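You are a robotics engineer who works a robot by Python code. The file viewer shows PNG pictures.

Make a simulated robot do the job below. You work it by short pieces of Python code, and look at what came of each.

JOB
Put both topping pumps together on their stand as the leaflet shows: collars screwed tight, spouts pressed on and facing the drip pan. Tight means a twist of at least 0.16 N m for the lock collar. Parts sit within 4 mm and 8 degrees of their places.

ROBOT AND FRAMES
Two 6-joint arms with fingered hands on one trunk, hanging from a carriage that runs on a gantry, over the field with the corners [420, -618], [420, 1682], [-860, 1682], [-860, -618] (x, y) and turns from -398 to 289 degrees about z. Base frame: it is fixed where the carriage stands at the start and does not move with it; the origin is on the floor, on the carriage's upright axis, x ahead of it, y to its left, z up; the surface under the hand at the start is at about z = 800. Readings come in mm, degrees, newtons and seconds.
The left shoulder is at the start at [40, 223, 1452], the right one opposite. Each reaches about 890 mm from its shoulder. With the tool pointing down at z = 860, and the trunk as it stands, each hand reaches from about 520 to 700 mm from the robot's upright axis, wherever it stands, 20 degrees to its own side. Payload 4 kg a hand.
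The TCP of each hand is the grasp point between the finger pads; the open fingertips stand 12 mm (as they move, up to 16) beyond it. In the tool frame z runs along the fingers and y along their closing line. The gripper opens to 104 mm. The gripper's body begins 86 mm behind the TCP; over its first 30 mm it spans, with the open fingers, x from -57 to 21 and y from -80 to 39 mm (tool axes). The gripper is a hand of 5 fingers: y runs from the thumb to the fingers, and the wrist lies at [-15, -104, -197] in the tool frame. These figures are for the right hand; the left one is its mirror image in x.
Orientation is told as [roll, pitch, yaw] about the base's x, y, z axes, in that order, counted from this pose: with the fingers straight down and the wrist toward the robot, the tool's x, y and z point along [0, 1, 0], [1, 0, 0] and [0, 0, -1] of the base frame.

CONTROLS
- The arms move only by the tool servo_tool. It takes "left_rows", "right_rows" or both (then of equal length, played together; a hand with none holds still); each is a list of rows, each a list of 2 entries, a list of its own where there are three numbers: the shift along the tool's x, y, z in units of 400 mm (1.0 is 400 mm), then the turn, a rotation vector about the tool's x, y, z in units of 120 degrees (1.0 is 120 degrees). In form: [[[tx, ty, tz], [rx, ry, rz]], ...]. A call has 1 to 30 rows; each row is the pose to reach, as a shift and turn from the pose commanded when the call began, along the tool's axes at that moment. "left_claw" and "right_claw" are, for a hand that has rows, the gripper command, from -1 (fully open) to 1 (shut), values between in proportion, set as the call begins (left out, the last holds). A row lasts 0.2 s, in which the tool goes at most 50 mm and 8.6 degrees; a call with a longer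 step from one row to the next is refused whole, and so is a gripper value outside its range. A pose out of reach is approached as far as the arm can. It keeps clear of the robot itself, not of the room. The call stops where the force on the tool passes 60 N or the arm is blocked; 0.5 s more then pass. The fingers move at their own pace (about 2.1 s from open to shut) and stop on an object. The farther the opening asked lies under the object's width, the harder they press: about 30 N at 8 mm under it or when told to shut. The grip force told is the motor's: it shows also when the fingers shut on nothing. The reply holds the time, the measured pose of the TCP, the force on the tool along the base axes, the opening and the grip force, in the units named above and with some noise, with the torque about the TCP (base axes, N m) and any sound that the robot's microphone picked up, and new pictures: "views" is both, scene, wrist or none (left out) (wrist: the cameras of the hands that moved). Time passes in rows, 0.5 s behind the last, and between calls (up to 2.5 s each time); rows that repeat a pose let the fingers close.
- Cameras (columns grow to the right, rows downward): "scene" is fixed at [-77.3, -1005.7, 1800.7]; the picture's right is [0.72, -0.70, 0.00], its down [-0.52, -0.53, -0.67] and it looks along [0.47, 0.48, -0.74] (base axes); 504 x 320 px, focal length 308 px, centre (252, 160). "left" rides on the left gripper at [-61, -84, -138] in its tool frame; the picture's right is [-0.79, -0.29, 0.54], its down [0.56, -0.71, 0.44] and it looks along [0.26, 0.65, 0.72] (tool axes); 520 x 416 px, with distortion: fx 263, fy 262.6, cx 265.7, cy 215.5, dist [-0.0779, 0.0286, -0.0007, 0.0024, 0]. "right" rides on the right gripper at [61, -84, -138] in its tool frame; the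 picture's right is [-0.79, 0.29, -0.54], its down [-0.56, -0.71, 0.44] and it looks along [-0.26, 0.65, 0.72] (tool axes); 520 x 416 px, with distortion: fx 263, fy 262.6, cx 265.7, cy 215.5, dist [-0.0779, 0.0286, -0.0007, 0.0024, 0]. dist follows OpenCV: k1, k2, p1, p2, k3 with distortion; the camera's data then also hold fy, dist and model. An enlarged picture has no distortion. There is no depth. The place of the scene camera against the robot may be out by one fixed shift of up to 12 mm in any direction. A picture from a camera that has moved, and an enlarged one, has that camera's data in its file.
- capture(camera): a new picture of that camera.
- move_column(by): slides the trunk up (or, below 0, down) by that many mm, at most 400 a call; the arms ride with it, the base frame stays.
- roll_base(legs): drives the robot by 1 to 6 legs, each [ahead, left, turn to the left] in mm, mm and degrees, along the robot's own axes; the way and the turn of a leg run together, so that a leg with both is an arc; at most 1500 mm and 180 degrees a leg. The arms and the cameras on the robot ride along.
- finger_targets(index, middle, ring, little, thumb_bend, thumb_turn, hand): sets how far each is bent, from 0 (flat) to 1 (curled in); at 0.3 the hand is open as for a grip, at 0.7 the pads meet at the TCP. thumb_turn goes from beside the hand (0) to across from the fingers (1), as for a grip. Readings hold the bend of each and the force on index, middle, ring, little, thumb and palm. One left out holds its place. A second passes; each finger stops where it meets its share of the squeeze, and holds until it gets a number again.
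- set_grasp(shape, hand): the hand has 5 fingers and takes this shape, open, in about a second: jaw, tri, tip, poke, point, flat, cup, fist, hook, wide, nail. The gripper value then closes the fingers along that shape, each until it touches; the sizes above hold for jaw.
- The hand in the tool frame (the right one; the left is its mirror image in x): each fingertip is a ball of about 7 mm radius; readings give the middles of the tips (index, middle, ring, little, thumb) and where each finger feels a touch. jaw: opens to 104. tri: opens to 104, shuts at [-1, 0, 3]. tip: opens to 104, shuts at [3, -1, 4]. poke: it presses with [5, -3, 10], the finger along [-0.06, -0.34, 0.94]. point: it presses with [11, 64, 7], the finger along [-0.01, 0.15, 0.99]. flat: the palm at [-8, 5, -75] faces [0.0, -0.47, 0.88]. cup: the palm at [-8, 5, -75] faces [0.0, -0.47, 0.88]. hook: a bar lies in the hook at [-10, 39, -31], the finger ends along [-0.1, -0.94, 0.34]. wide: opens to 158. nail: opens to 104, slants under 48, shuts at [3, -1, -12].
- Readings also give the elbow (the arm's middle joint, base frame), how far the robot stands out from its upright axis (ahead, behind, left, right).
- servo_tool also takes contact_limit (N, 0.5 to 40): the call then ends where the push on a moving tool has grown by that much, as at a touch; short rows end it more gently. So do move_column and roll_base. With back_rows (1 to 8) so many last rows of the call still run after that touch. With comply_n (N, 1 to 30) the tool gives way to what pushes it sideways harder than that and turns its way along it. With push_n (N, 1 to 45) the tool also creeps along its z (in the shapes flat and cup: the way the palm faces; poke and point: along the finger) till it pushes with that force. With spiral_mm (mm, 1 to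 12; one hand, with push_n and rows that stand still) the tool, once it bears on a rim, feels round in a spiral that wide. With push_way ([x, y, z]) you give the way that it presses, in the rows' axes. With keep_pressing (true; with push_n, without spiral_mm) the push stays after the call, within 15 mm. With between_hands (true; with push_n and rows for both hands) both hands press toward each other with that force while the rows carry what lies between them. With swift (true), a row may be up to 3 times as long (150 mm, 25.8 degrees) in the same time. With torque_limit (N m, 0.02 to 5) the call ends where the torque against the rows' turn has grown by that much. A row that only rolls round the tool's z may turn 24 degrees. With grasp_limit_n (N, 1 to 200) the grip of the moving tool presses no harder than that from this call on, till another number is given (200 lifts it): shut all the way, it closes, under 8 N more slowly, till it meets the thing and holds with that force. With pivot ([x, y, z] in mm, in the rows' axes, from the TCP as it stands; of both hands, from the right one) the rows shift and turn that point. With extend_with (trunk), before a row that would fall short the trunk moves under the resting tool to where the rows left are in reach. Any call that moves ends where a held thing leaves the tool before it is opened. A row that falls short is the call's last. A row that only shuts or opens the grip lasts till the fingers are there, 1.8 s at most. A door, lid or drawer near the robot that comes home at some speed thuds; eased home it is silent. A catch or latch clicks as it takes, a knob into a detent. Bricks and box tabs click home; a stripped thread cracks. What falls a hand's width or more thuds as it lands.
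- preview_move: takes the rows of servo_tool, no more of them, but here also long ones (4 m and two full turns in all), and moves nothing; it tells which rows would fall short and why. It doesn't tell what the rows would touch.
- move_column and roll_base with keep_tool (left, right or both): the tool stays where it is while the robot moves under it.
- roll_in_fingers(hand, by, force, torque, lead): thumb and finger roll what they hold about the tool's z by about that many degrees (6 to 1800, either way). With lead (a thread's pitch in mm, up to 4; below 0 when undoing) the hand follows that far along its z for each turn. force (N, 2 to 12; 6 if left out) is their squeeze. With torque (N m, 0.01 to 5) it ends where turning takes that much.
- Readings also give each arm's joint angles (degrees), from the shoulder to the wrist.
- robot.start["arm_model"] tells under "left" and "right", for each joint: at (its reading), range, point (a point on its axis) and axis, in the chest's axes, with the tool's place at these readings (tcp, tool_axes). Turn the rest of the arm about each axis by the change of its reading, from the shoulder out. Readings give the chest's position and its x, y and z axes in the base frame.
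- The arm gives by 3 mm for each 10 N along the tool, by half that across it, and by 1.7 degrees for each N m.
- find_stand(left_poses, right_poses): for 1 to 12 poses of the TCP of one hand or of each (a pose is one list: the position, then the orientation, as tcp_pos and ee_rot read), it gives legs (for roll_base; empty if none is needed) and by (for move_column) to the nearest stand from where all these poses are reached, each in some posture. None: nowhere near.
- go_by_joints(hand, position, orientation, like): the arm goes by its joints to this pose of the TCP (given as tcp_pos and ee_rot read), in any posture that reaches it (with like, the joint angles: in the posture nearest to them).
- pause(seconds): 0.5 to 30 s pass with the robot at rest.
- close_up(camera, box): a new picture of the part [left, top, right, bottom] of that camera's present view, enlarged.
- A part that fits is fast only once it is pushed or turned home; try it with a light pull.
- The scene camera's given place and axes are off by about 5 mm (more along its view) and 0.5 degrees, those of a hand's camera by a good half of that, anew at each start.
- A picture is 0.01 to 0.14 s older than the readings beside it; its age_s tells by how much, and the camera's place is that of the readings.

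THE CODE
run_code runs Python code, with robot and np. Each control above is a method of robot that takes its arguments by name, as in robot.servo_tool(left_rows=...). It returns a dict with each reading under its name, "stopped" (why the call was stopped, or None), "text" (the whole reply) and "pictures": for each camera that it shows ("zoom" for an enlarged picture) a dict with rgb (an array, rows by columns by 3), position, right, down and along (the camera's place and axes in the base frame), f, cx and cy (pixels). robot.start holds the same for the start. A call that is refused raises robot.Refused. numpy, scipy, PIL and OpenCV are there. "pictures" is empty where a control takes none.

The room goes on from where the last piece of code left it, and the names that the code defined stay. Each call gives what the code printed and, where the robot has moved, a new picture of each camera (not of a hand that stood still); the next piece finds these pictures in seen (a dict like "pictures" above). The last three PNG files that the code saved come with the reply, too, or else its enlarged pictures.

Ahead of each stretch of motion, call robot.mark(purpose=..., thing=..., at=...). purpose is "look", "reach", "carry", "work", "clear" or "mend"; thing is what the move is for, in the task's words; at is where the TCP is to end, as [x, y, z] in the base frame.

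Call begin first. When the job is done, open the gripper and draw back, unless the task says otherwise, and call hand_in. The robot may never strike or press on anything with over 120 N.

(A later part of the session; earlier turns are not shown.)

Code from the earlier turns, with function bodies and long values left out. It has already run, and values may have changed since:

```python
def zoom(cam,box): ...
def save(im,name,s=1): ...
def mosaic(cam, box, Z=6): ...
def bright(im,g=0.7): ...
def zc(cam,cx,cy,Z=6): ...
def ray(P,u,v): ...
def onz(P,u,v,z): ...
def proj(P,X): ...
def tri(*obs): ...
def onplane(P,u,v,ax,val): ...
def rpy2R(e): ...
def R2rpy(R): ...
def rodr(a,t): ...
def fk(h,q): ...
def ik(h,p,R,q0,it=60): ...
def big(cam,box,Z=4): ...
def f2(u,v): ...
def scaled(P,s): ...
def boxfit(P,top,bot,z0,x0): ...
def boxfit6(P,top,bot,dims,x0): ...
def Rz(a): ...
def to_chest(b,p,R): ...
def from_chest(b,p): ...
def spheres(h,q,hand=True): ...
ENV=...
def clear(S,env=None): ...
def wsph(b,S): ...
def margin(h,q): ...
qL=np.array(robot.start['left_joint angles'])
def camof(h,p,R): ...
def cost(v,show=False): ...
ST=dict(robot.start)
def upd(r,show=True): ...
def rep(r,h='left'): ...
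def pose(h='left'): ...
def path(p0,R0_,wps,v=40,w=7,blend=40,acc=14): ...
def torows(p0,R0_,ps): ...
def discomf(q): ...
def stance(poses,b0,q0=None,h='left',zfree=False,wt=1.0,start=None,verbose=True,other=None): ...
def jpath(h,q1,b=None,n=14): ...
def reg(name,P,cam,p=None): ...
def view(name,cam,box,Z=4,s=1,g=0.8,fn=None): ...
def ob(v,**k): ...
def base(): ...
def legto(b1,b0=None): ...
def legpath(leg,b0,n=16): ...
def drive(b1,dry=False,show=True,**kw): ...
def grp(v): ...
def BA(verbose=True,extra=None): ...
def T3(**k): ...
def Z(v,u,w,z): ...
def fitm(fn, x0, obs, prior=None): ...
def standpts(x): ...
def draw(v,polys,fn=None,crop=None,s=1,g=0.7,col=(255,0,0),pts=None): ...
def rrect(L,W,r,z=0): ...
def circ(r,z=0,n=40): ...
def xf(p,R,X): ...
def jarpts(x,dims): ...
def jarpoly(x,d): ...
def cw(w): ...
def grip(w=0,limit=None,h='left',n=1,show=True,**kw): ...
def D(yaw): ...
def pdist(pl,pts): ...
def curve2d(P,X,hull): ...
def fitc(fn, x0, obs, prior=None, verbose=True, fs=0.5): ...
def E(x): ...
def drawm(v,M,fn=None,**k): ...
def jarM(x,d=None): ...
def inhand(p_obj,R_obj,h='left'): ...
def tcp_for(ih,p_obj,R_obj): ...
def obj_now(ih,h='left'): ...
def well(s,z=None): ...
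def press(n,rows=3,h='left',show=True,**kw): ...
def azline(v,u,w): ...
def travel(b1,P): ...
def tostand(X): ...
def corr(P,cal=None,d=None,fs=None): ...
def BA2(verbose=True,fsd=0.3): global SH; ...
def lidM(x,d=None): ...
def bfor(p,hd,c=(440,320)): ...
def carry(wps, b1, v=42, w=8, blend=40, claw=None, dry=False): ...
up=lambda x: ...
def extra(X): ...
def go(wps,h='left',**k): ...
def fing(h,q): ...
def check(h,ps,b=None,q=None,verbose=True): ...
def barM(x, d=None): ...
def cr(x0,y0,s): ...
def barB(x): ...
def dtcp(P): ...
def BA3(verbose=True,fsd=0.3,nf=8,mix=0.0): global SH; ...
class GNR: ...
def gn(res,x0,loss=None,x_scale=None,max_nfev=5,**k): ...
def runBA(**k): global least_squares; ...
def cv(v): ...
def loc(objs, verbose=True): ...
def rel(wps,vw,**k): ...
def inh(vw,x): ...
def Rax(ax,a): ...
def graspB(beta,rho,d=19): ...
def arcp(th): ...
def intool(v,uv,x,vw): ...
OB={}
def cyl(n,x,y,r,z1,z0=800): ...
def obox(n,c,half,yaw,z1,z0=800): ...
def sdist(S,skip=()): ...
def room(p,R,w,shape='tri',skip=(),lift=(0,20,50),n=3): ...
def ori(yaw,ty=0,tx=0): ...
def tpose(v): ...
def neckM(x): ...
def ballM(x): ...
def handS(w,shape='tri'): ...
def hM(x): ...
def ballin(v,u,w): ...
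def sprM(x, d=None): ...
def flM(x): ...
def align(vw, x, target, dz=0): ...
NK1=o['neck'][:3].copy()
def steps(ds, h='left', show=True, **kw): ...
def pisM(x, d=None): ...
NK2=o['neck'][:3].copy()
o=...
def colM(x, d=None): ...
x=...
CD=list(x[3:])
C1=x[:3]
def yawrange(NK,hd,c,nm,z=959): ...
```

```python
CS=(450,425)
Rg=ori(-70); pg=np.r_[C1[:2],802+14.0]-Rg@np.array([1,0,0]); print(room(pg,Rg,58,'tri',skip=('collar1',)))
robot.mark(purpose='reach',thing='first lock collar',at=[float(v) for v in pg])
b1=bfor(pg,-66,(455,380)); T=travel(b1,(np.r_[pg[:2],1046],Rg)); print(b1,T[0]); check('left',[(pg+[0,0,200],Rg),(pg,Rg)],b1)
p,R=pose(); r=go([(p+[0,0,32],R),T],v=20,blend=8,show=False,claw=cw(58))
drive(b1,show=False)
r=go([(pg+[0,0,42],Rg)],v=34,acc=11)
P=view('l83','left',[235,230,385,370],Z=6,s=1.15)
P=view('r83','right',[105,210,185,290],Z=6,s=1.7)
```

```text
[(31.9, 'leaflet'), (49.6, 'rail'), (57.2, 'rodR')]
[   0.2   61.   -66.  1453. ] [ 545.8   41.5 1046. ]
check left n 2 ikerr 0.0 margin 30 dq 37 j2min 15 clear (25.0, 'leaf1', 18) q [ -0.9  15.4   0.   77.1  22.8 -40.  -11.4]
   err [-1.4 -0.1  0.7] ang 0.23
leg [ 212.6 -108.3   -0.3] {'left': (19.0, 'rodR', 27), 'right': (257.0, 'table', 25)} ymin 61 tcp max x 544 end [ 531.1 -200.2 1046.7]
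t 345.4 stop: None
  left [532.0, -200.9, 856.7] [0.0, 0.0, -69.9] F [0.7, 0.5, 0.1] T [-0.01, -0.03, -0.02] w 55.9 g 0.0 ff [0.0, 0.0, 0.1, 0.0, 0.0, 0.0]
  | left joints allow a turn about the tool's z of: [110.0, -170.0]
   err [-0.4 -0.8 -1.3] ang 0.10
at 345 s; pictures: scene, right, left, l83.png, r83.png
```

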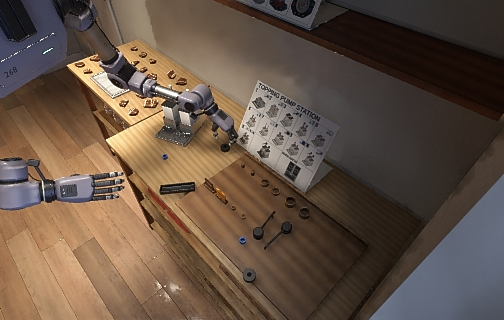

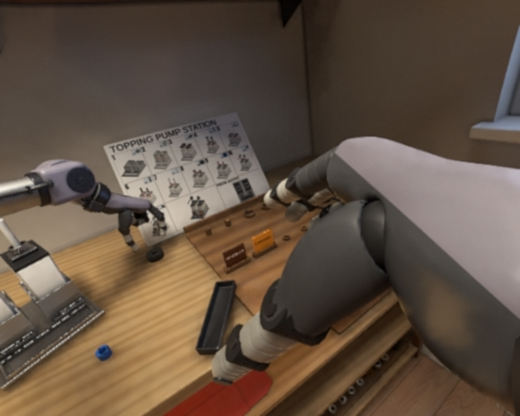

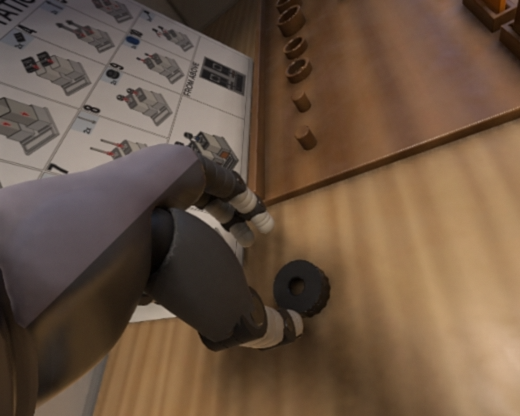

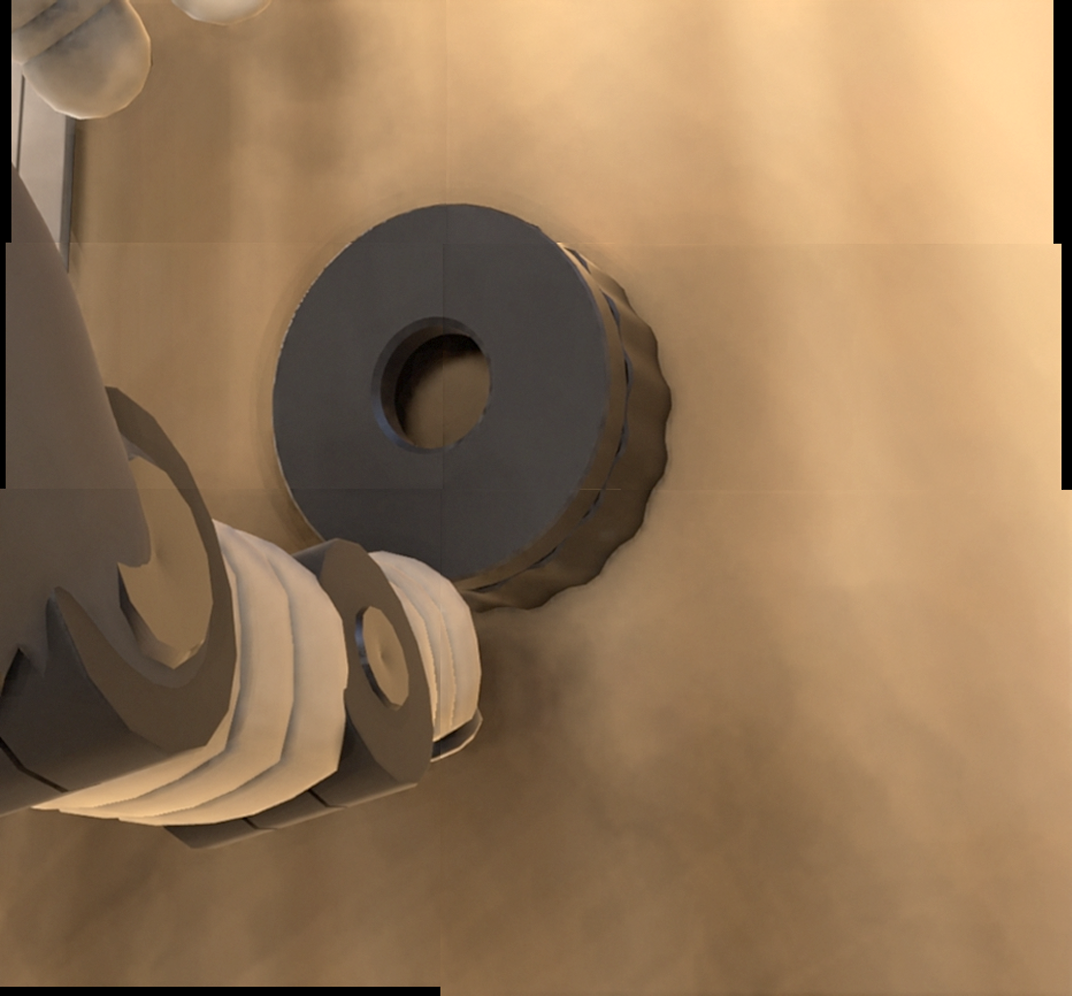

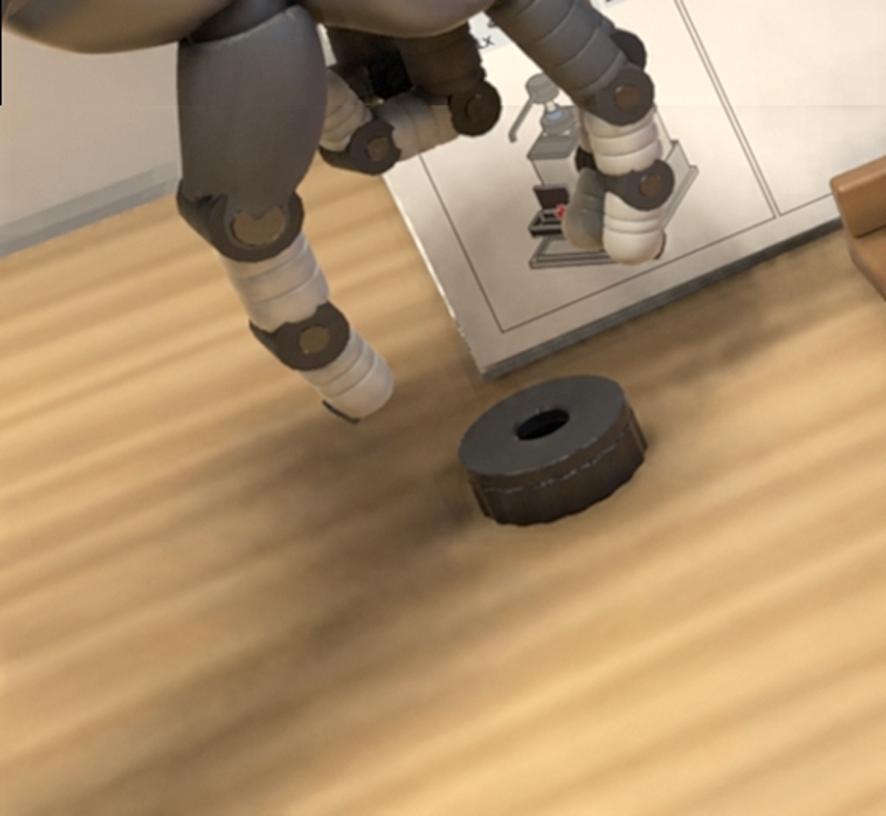

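```python
o=loc(dict(c=dict(fn=lambda x:colM(x[:3],x[3:]),x=np.r_[C1,CD],sd=[3,3,1.2,1,1,1,1],obs=[('l83','top',[(273,405),(292,315),(350,245),(445,204),(530,224),(585,285),(608,365),(597,445),(555,525),(490,570),(290,505)]),('l83','hole',[(372,390),(395,336),(440,317),(480,338),(493,380),(475,430),(428,453),(385,432)]),('l83','H',[(672,400),(666,472),(640,530),(598,578),(540,606),(655,335),(622,285)]),
('r83','Pc',(542,424)),('r83','top',[(459,452),(490,408),(585,375),(624,395),(590,442),(510,475)]),('r83','H',[(483,512),(525,525),(600,502),(647,452),(636,420),(468,485)])])))
C1=o['c'][:3]; CD=list(o['c'][3:]); pt,Rt=tpose('l83'); print(pt)
pg=C1+[0,0,-5.8]-Rg@np.array([1.0,0,3.6]); print(pg)
r=rel([(pg,Rg)],'l83',v=12,contact_limit=2)
P=view('l84','left',[220,205,370,345],Z=6,s=1.15)
```

```text
c [532.25, -199.79, 817.63, 20.74, 16.08, 21.45, 7.47] sd [0.92, 0.68, 0.93, 0.14, 0.4, 0.2, 0.12]
[ 532.4 -201.1  857.1]
[ 531.3 -200.1  815.4]
t 347.5 stop: None
  left [531.9, -200.4, 817.2] [0.0, 0.0, -69.9] F [-0.3, 0.2, 0.5] T [0.01, 0.02, 0.03] w 55.9 g 0.1 ff [0.0, 0.1, 0.0, 0.1, 0.0, 0.0]
  | left joints allow a turn about the tool's z of: [80.0, -140.0]
   err [ 1.  -0.5  2.1] ang 0.16
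at 347 s; pictures: scene, left, l84.png
```

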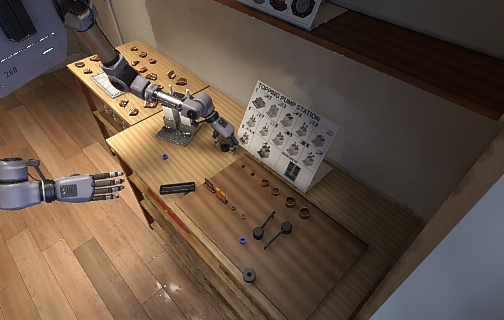

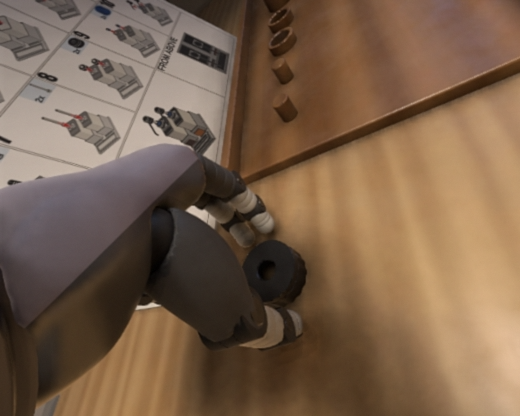

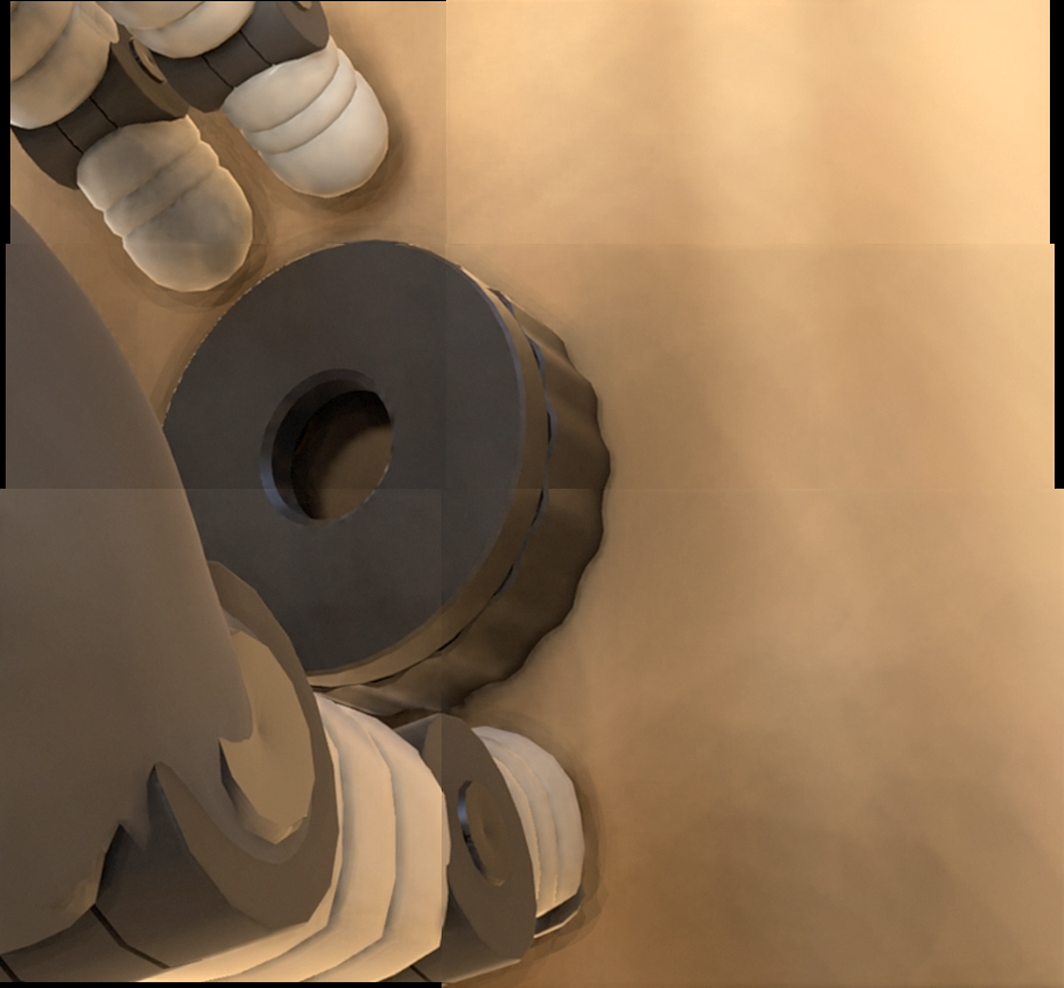

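```python
o=loc(dict(c=dict(fn=colM,x=C1,sd=[3,3,.4],obs=[('l84','top',[(165,420),(215,322),(290,262),(380,240),(455,265),(505,330),(521,420),(505,520),(450,615),(380,662),(320,673)]),('l84','hole',[(260,460),(290,395),(345,368),(382,385),(395,430),(372,497),(320,526),(275,505)]),('l84','H',[(610,465),(603,540),(572,610),(520,670),(595,392),(560,338)])])))
pt,Rt=tpose('l84'); c=Rt.T@(o['c']-pt); print(pt,c)
```

```text
c [532.5, -200.38, 817.78] sd [0.77, 0.76, 0.38]
[ 532.  -201.1  816.4] [ 0.7 -0.5 -1.4]
at 347 s; pictures: none, as the robot has not moved
```

```python
r=steps([[0,0,-1.2]]*7,left_claw=cw(0),grasp_limit_n=12); print(r['left_fingertips'])
P=view('l85','left',[220,205,370,345],Z=6,s=1.15)
```

```text
t 349.3 stop: None
  left [531.0, -200.9, 816.8] [0.0, 0.0, -69.9] F [0.1, -0.6, 1.1] T [0.06, -0.03, 0.0] w 35.3 g 12.2 ff [5.1, 5.7, 0.1, 0.0, 10.7, 0.0]
  | left_touch: [[-5.0, 19.9, 4.0], [8.0, 20.9, 3.5], -, -, [-0.6, -20.1, 3.0]]
  | left joints allow a turn about the tool's z of: [80.0, -140.0]
[[-8.0, 25.1, 3.6], [10.0, 25.1, 3.2], [26.1, -6.8, -61.4], [42.1, -9.4, -66.9], [-0.1, -25.6, 3.8]]
at 349 s; pictures: scene, left, l85.png
```

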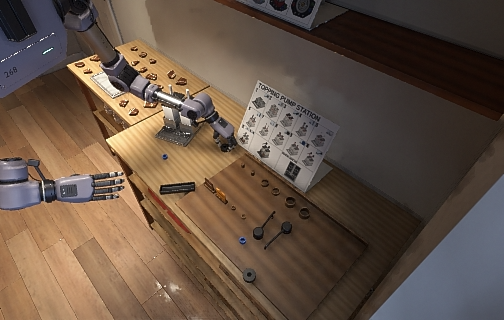

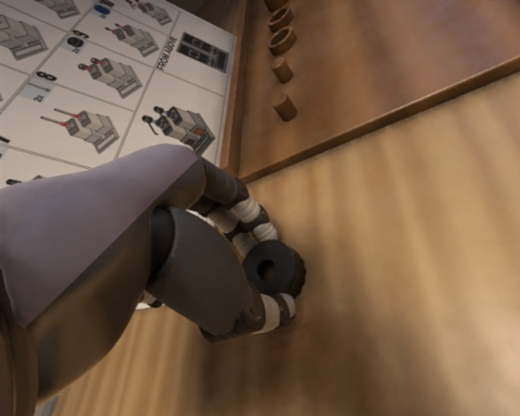

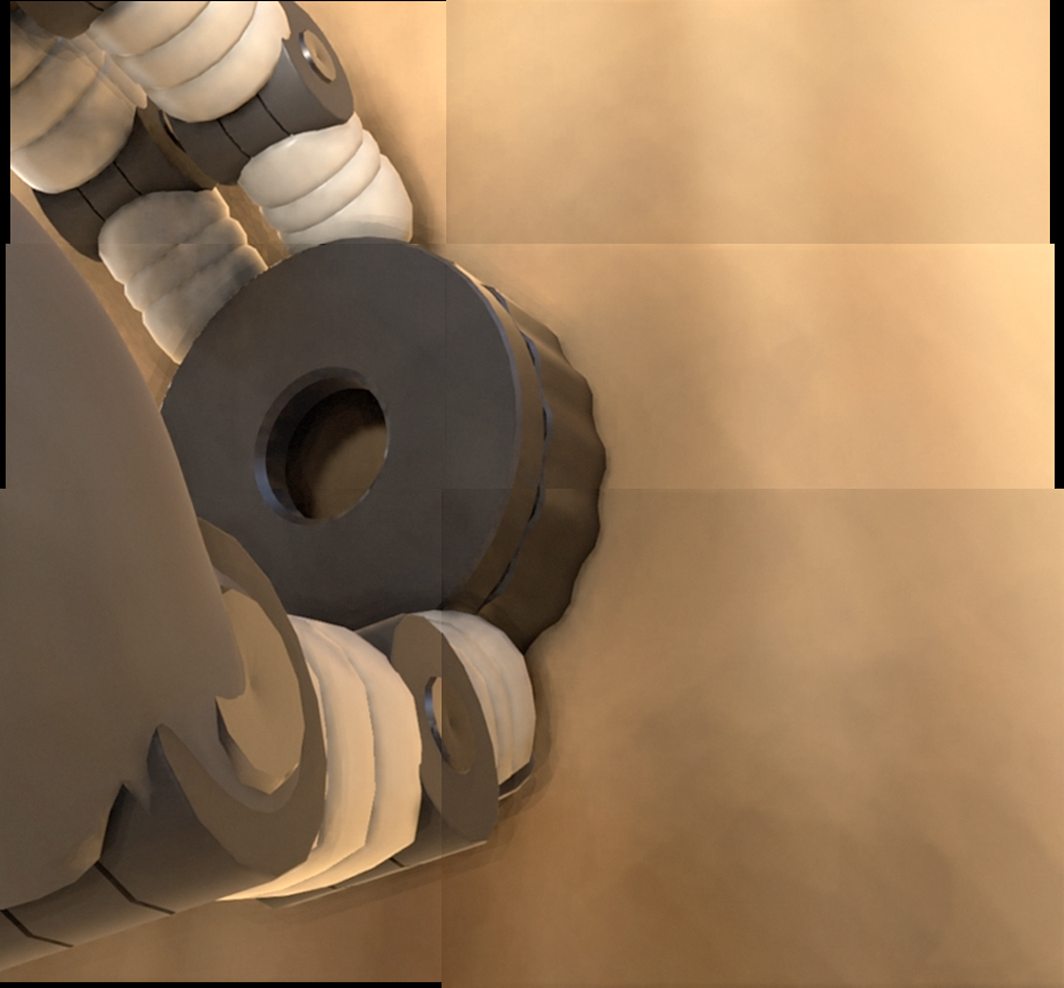

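```python
del OB['collar1']
Rd=ori(-70); hov=(np.r_[NK2[:2],1046]-Rd@np.array([0.8,-0.3,0]),Rd)
robot.mark(purpose='carry',thing='first lock collar',at=[522,23,966])
b1=bfor(hov[0],-66,CS); T=travel(b1,hov); print(b1,T[0]); check('left',[hov],b1)
p,R=pose()
r=go([(p+[0,0,50],R),T],v=34,acc=9,blend=25,show=False)
assert r['left_gripper_force']>5 and not r['stopped']
drive(b1); print(ST['left_fingertips'])
P=view('l86','left',[225,220,375,360],Z=6,s=1.15)
P=view('r86','right',[55,135,135,235],Z=6,s=1.7)
```

```text
[ -49.2  261.1  -66.  1453. ] [ 572.6 -177.3 1046. ]
check left n 1 ikerr 0.0 margin 28 dq 38 j2min 44 clear (74.0, 'rodR', 18) q [ -9.4  44.2   0.  115.9  34.9 -63.4  15.4]
   err [-0.8 -0.4 -1.3] ang 0.45
leg [-203.    34.9    0.1] {'left': (18.0, 'rodR', 27), 'right': (264.0, 'table', 25)} ymin 62 tcp max x 572 end [ 521.4   22.4 1044.7]
t 353.8 stop: None
  left [519.9, 25.4, 1045.6] [0.0, -0.2, -70.4] F [0.0, -0.9, 0.3] T [0.01, 0.01, 0.04] w 34.2 g 12.0 ff [5.1, 5.9, 0.1, 0.0, 10.4, 0.0]
  | left_touch: [[-5.3, 21.0, 3.7], [8.0, 19.8, 4.6], -, -, [-0.7, -19.4, 3.8]]
[[-8.0, 25.1, 3.6], [10.0, 25.1, 3.2], [26.9, -5.0, -65.1], [43.1, -7.5, -71.4], [0.4, -25.2, 3.1]]
at 354 s; pictures: scene, right, left, l86.png, r86.png
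```

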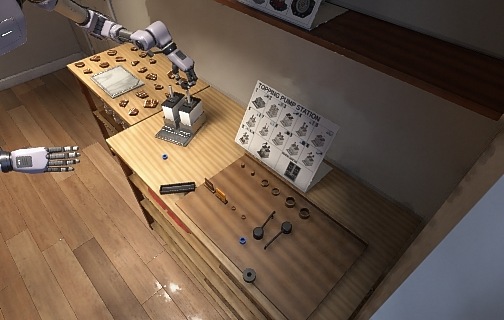

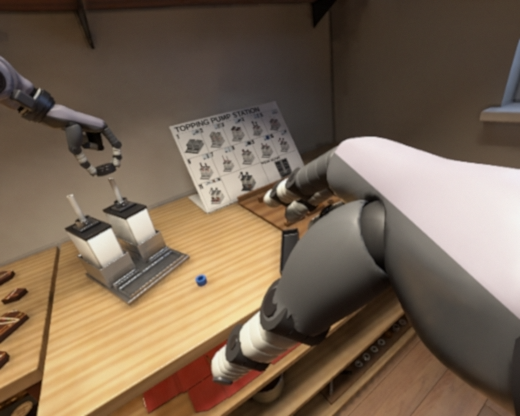

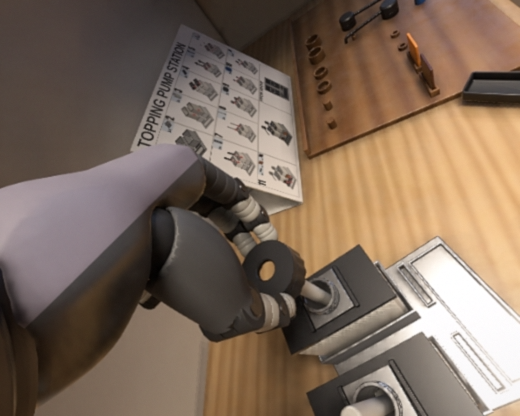

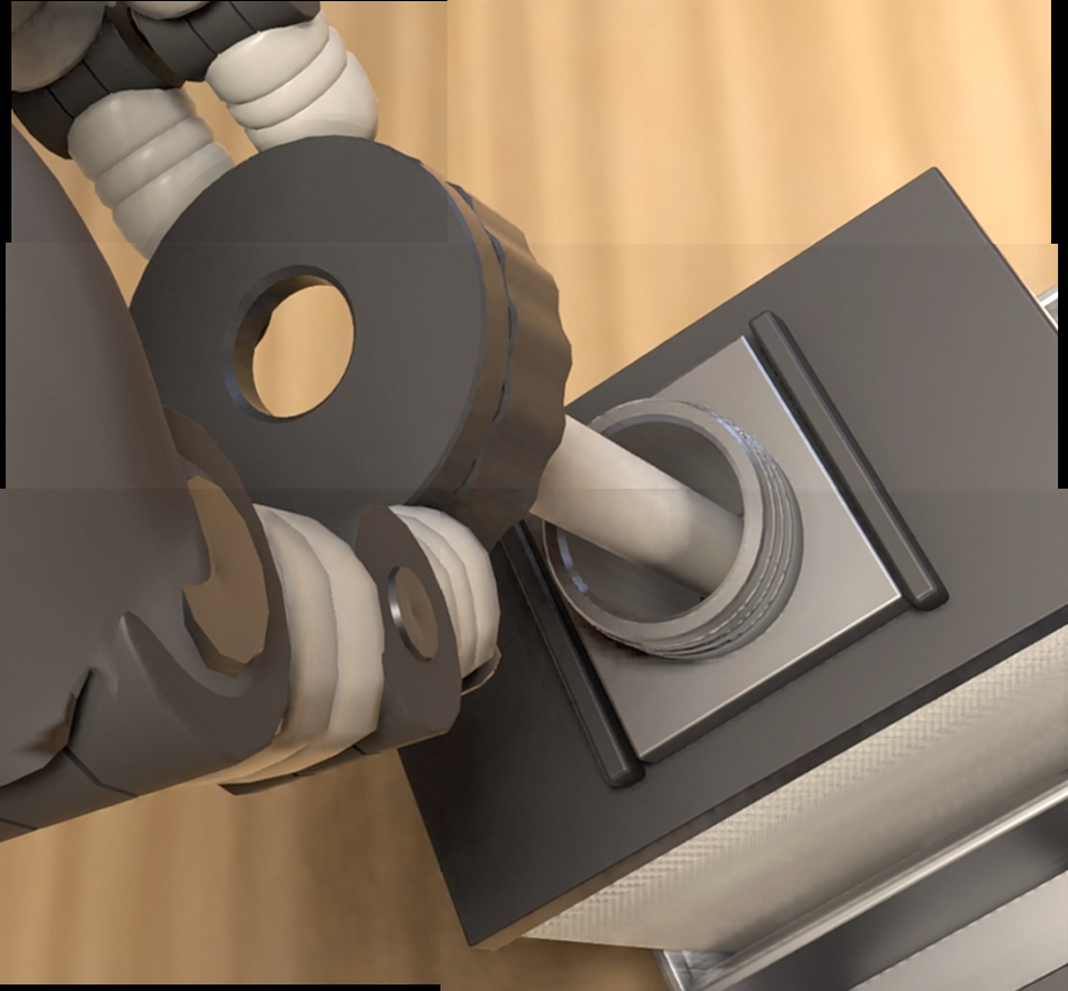

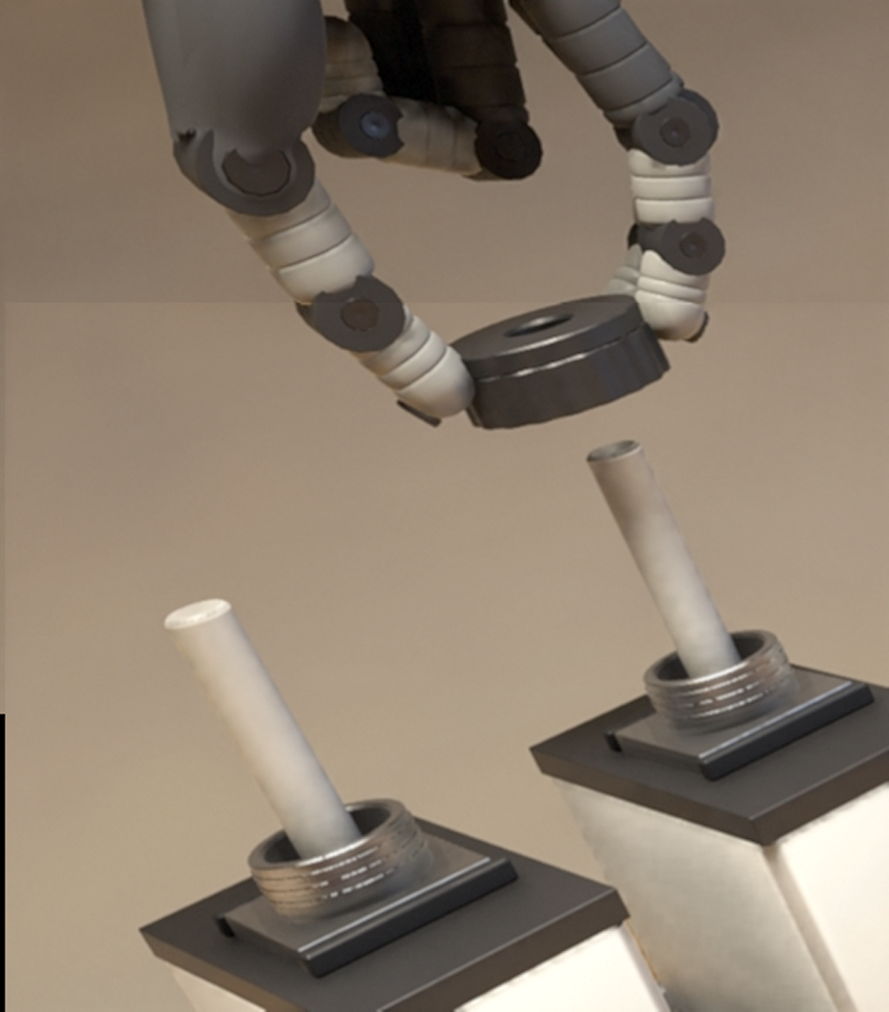

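```python
def pumpM(x):
    M=flM(x); t=x[:3]+x[4:7]; b=x[:3]+[0,0,-47]
    M['Hr']=np.r_[circ(5.95)+b,circ(5.95,-0.6)+t]; M['Pt']=np.array([t]); return M
p,R=pose()
o=loc(dict(n=dict(fn=pumpM,x=np.r_[NK2,22.9,0.7,-0.2,54.6],sd=[2,2,.5,1,.6,.6,.5],obs=[('l86','lip',[(744,520),(731,570),(692,611),(640,623),(722,450),(675,420)]),('l86','Pfr',(742,337)),('l86','Pfl',(899,595)),('l86','Pbl',(640,755)),('l86','Hr',[(575,419),(660,471),(730,513),(540,516),(620,558),(695,593)]),
 ('r86','Pt',(612,451)),('r86','Hr',[(590,470),(635,570),(678,660),(645,458),(690,555),(733,645)]),('r86','Pc',(711,660)),('r86','Hn',[(644,685),(655,718),(783,648),(796,682)])]),
 c=dict(fn=colM,x=np.r_[p+[0,0,2],0,0],obs=[('l86','top',[(130,310),(180,218),(255,157),(340,136),(420,163),(468,225),(485,315),(468,415),(425,490)]),('l86','hole',[(222,358),(250,293),(305,264),(343,280),(356,325),(333,392),(282,423),(238,402)]),('l86','H',[(571,360),(565,432),(533,508),(556,285),(524,232)]),
 ('r86','Pc',(538,324)),('r86','top',[(452,345),(500,317),(570,299),(630,297),(600,324),(520,352)]),('r86','H',[(482,427),(530,424),(600,404),(668,371),(655,335)])])))
tp=o['n'][:3]+o['n'][4:7]; print(o['c'][:3]-tp); pt,Rt=tpose('l86'); print(Rt.T@(o['c'][:3]-pt))
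drawm('l86',{**colM(o['c']),**{k:v for k,v in pumpM(o['n']).items() if k!='Hn'}},'a.png'); drawm('r86',{**colM(o['c']),**pumpM(o['n'])},'b.png',crop=(400,250,889,800),s=1.7)
```

```text
big res n r86 Hn [ 0.1 -1.1 -0.5  0.1]
   big res c r86 top [-1.1  0.7  0.4 -0.2 -0.   0.5]
n [522.5, 23.03, 960.39, 22.96, 0.52, 0.06, 54.79] sd [0.75, 0.64, 0.43, 0.38, 0.44, 0.23, 0.38]
c [521.44, 25.91, 1047.23, -0.78, -0.51] sd [0.72, 0.63, 0.48, 0.6, 0.43]
[-1.6  2.8 32.1]
[ 1.  -0.3 -1.5]
at 354 s; pictures: a.png, b.png
```

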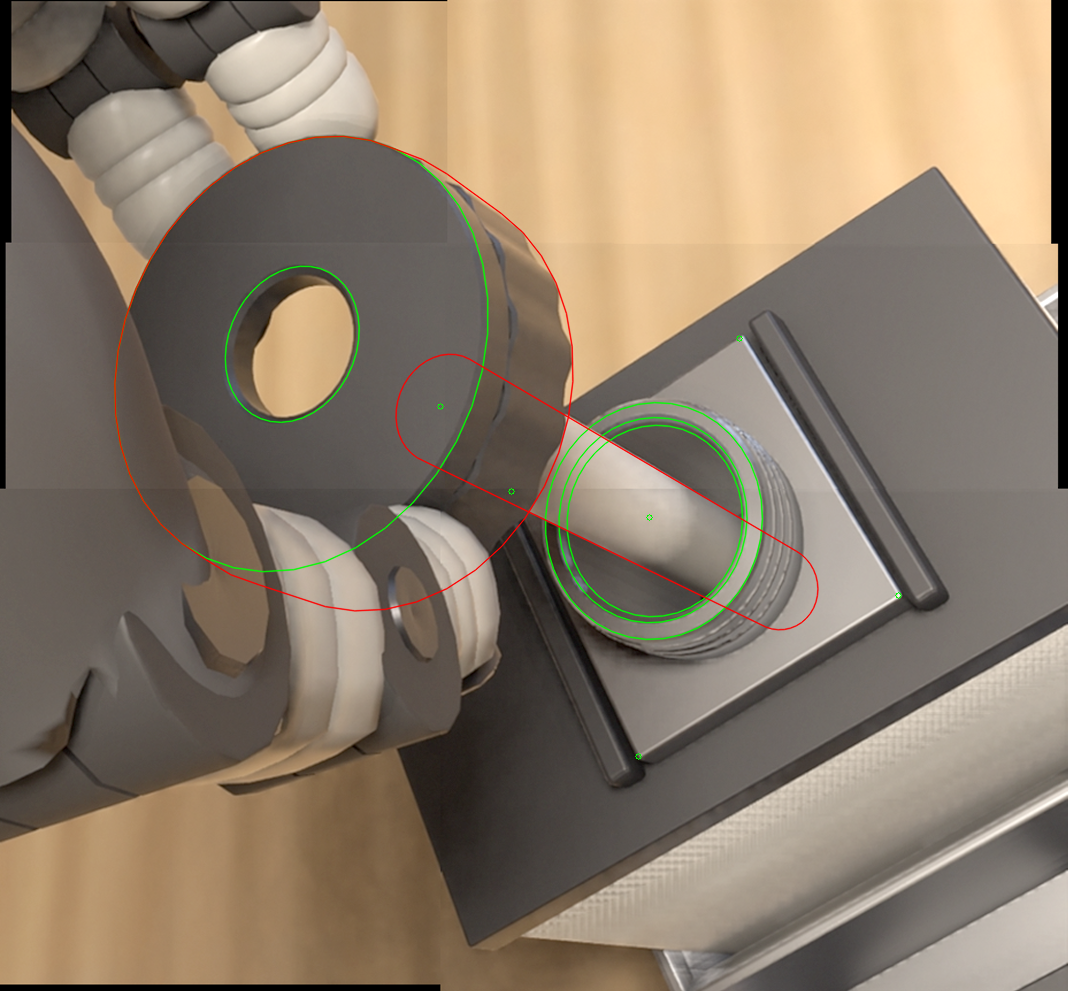

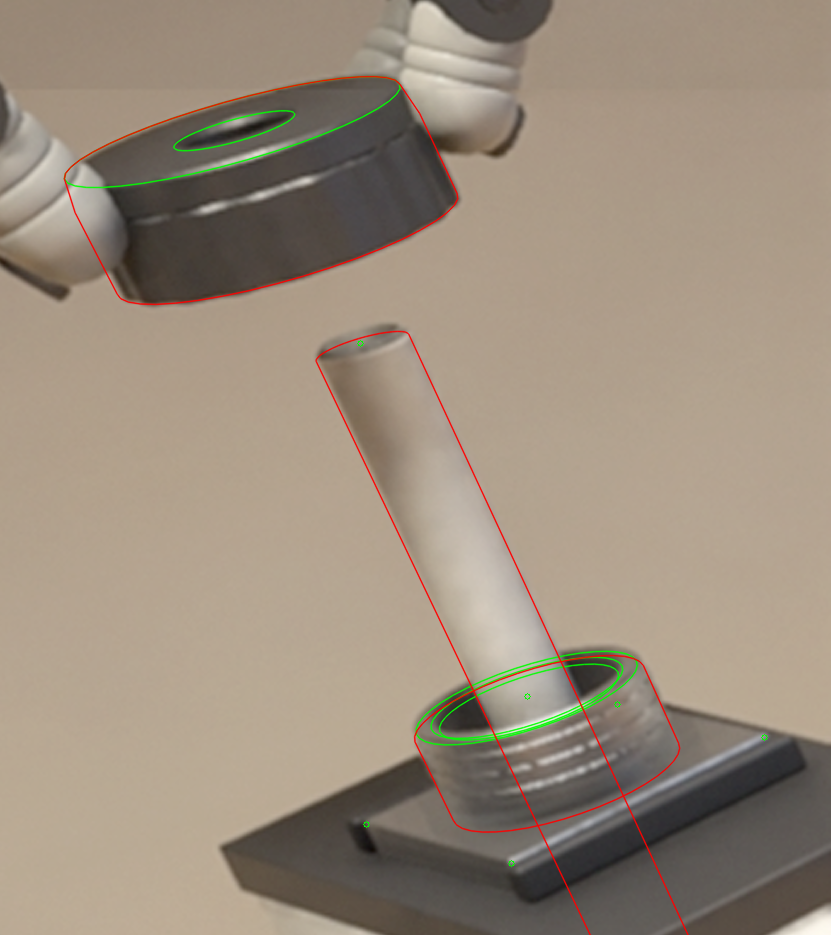

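```python
NK2=o['n'][:3].copy(); e=tp-o['c'][:3]; CT=Rt.T@(o['c'][:3]-pt)
zs=[4,9,14,19,23,26,28,30,32,34,37,40,44]
r=steps([[e[0]*min(1,(i+1)/2),e[1]*min(1,(i+1)/2),-z] for i,z in enumerate(zs)],contact_limit=1.8)
P=view('l87','left',[225,220,375,360],Z=6,s=1.15)
P=view('r87','right',[75,150,140,225],Z=6,s=2.0)
```

```text
t 357.4 stop: None
  left [524.2, 21.2, 1001.3] [0.0, -0.2, -70.4] F [-0.8, 0.7, -1.0] T [0.0, 0.0, 0.0] w 34.2 g 12.1 ff [5.3, 6.4, 0.1, 0.0, 10.9, 0.1]
  | left_touch: [[-4.8, 19.5, 4.6], [8.5, 21.2, 3.8], -, -, [0.3, -20.5, 4.2]]
  | left joints allow a turn about the tool's z of: [100.0, -120.0]
at 357 s; pictures: scene, left, l87.png, r87.png
```

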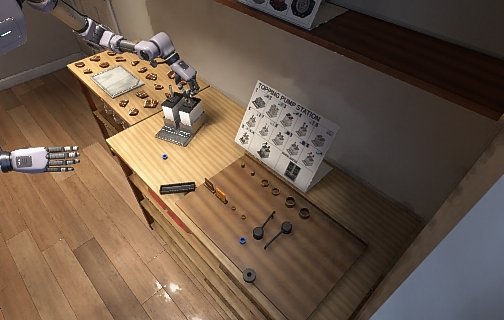

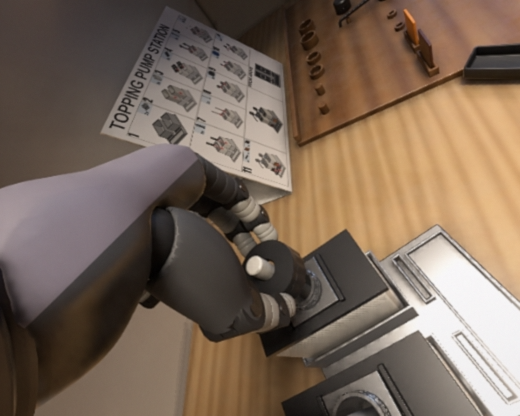

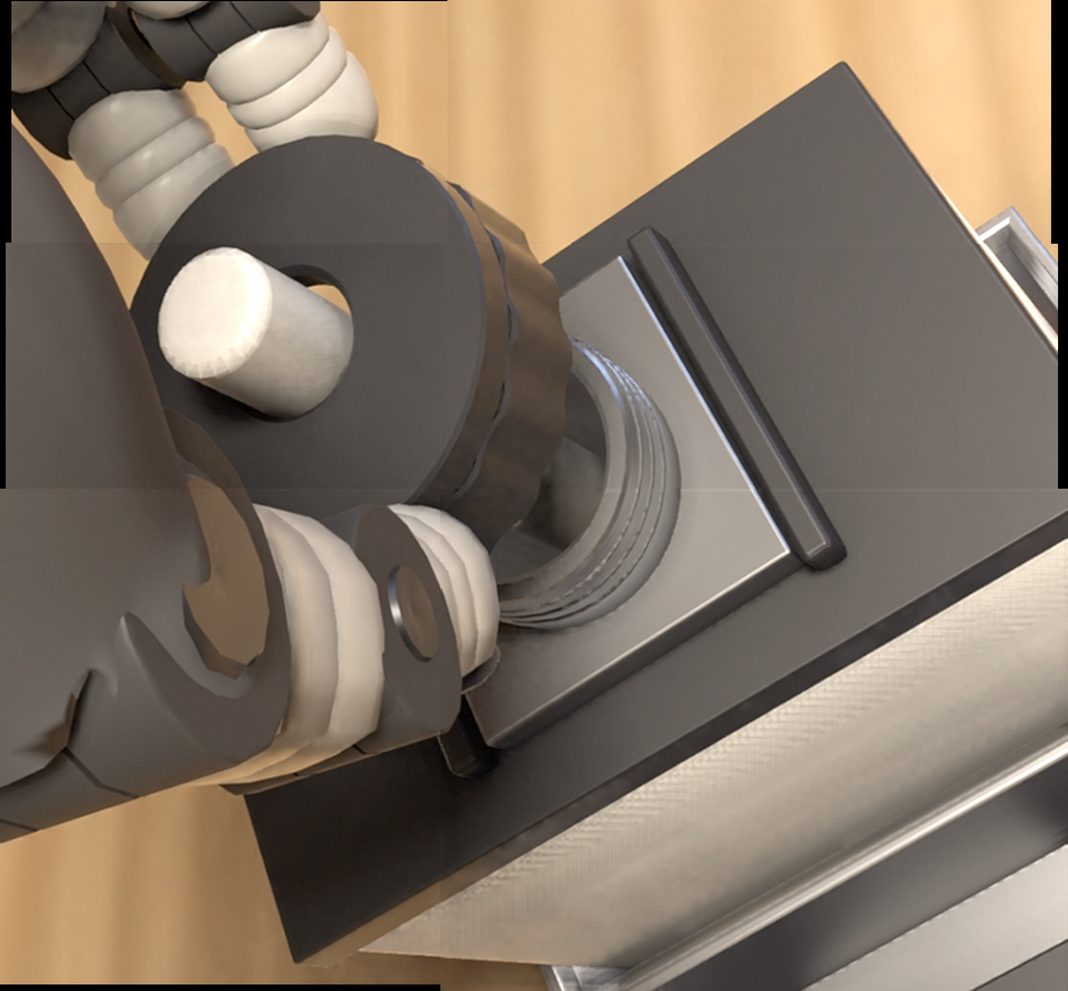

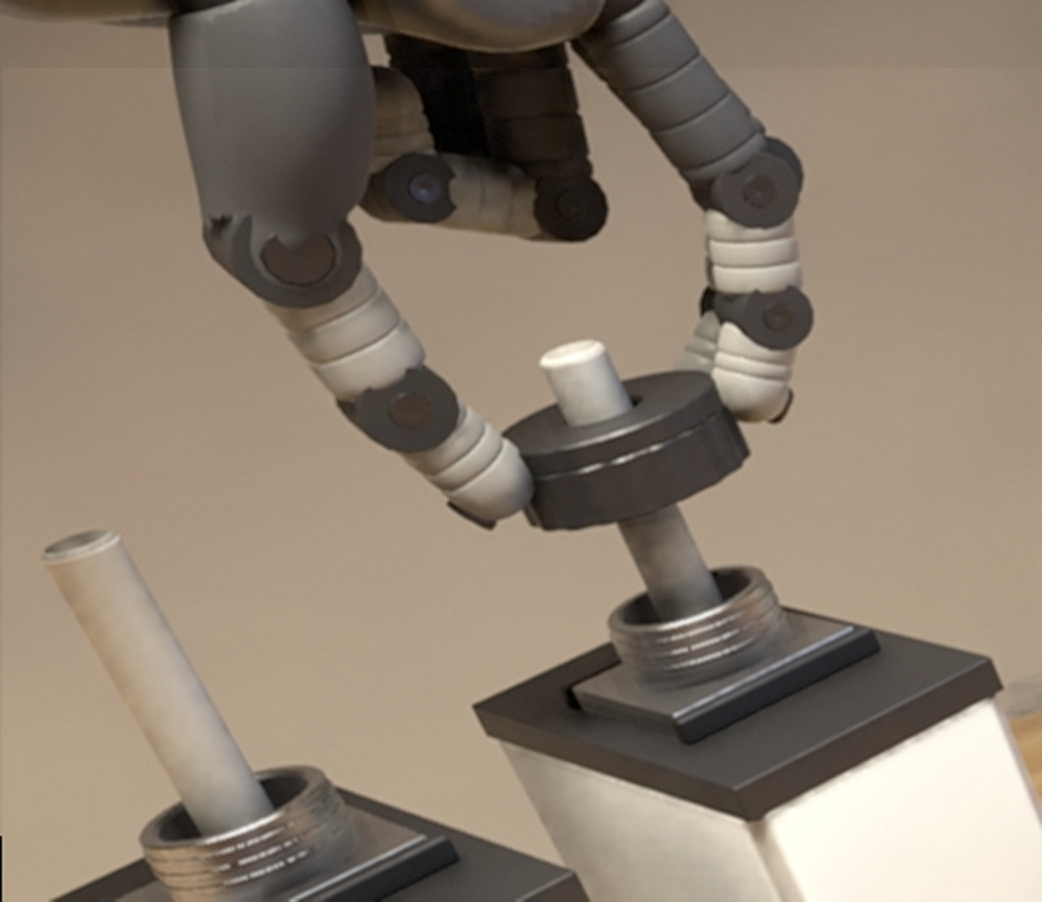

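```python
def colobs(v): return [(v,'top',[(130,310),(180,218),(255,157),(340,136),(420,163),(468,225),(485,315),(468,415),(425,490)]),(v,'H',[(571,360),(565,432),(533,508),(556,285),(524,232)])]
p,R=pose()
o=loc(dict(n=dict(fn=pumpM,x=np.r_[NK2,22.9,0.7,-0.2,54.6],sd=[2,2,.5,1,2,2,.5],obs=[('l87','Pfr',(621,257)),('l87','Pfl',(787,552)),('l87','Pbl',(490,741)),('l87','Pt',(209,311)),('r87','Pt',(572,355)),('r87','Hn',[(608,628),(620,665),(778,594),(792,630)])]),
 c=dict(fn=colM,x=np.r_[p+[0,0,2],-.8,-.5],sd=[9,9,9,.7,.7],obs=colobs('l87')+[('r87','H',[(544,528),(600,524),(680,500),(749,453),(735,415)]),('r87','top',[(506,434),(660,374),(705,372)])])))
print(o['c'][:3]-o['n'][:3]); pt,Rt=tpose('l87'); print(pt,Rt.T@(o['c'][:3]-pt))
```

```text
big res n r87 Hn [-0.2 -1.3 -0.6 -0.1]
n [523.88, 22.65, 960.42, 22.74, 0.95, -0.05, 54.5] sd [0.76, 0.64, 0.44, 0.36, 0.48, 0.28, 0.4]
c [524.47, 21.73, 1002.21, -1.11, 0.09] sd [0.75, 0.65, 0.54, 0.5, 0.43]
[ 0.6 -0.9 41.8]
[ 523.5   21.1 1000.9] [ 1.1 -0.2 -1.3]
at 357 s; pictures: none, as the robot has not moved
```

```python
def turnposes(ang,dz=0,shift=(0,0),step=8,ct=None,ease=True):
    # poses that turn the hand by ang (about the upright, + = anticlockwise from above) round the point ct of the tool
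    p,R=pose(); c=p+R@(CT if ct is None else ct); n=int(np.ceil(abs(ang)/step))+(2 if ease else 0)
    w=np.ones(n)
    if ease and n>4: w[0]=w[-1]=0.35; w[1]=w[-2]=0.7
    ks=np.cumsum(w)/w.sum()
    return p,R,[(c+np.r_[np.array(shift)*min(1,3*k),dz*k]+Rz(ang*k)@(p-c),Rz(ang*k)@R) for k in ks]
e=o['n'][:2]-o['c'][:2]
p,R,ps=turnposes(100,-23,e); check('left',ps)
print(robot.preview_move(left_rows=torows(p,R,ps))['text'])
```

```text
check left n 15 ikerr 0.2 margin 16 dq 7 j2min 7 clear (7.0, 'rodR', 18) q [ 12.5   7.    0.   85.1 -30.8 -99.1  89.3]
every row is in reach
left fingertips at the last pose, as now bent (base frame): [[549.0, 28.0, 974.0], [541.0, 44.0, 974.0], [507.0, 44.0, 1043.0], [496.0, 57.0, 1049.0], [502.0, 10.0, 975.0]]
at 357 s; pictures: scene
```

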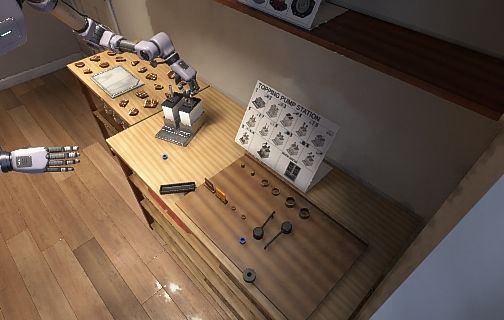

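```python
r=upd(robot.servo_tool(left_rows=torows(p,R,ps)))
P=view('l88','left',[225,220,375,360],Z=6,s=1.15)
P=view('r88','right',[75,160,140,230],Z=6,s=2.0)
```

```text
t 360.7 stop: None
  left [522.8, 22.5, 977.4] [-0.1, -0.1, 29.6] F [-0.2, -0.4, -0.4] T [-0.03, 0.02, 0.03] w 33.8 g 12.2 ff [5.2, 6.1, 0.0, 0.0, 10.6, 0.0]
  | left_touch: [[-5.4, 21.1, 4.8], [7.4, 20.6, 5.2], -, -, [0.6, -19.9, 4.1]]
  | left joints allow a turn about the tool's z of: [200.0, -30.0]
at 361 s; pictures: scene, left, l88.png, r88.png
```

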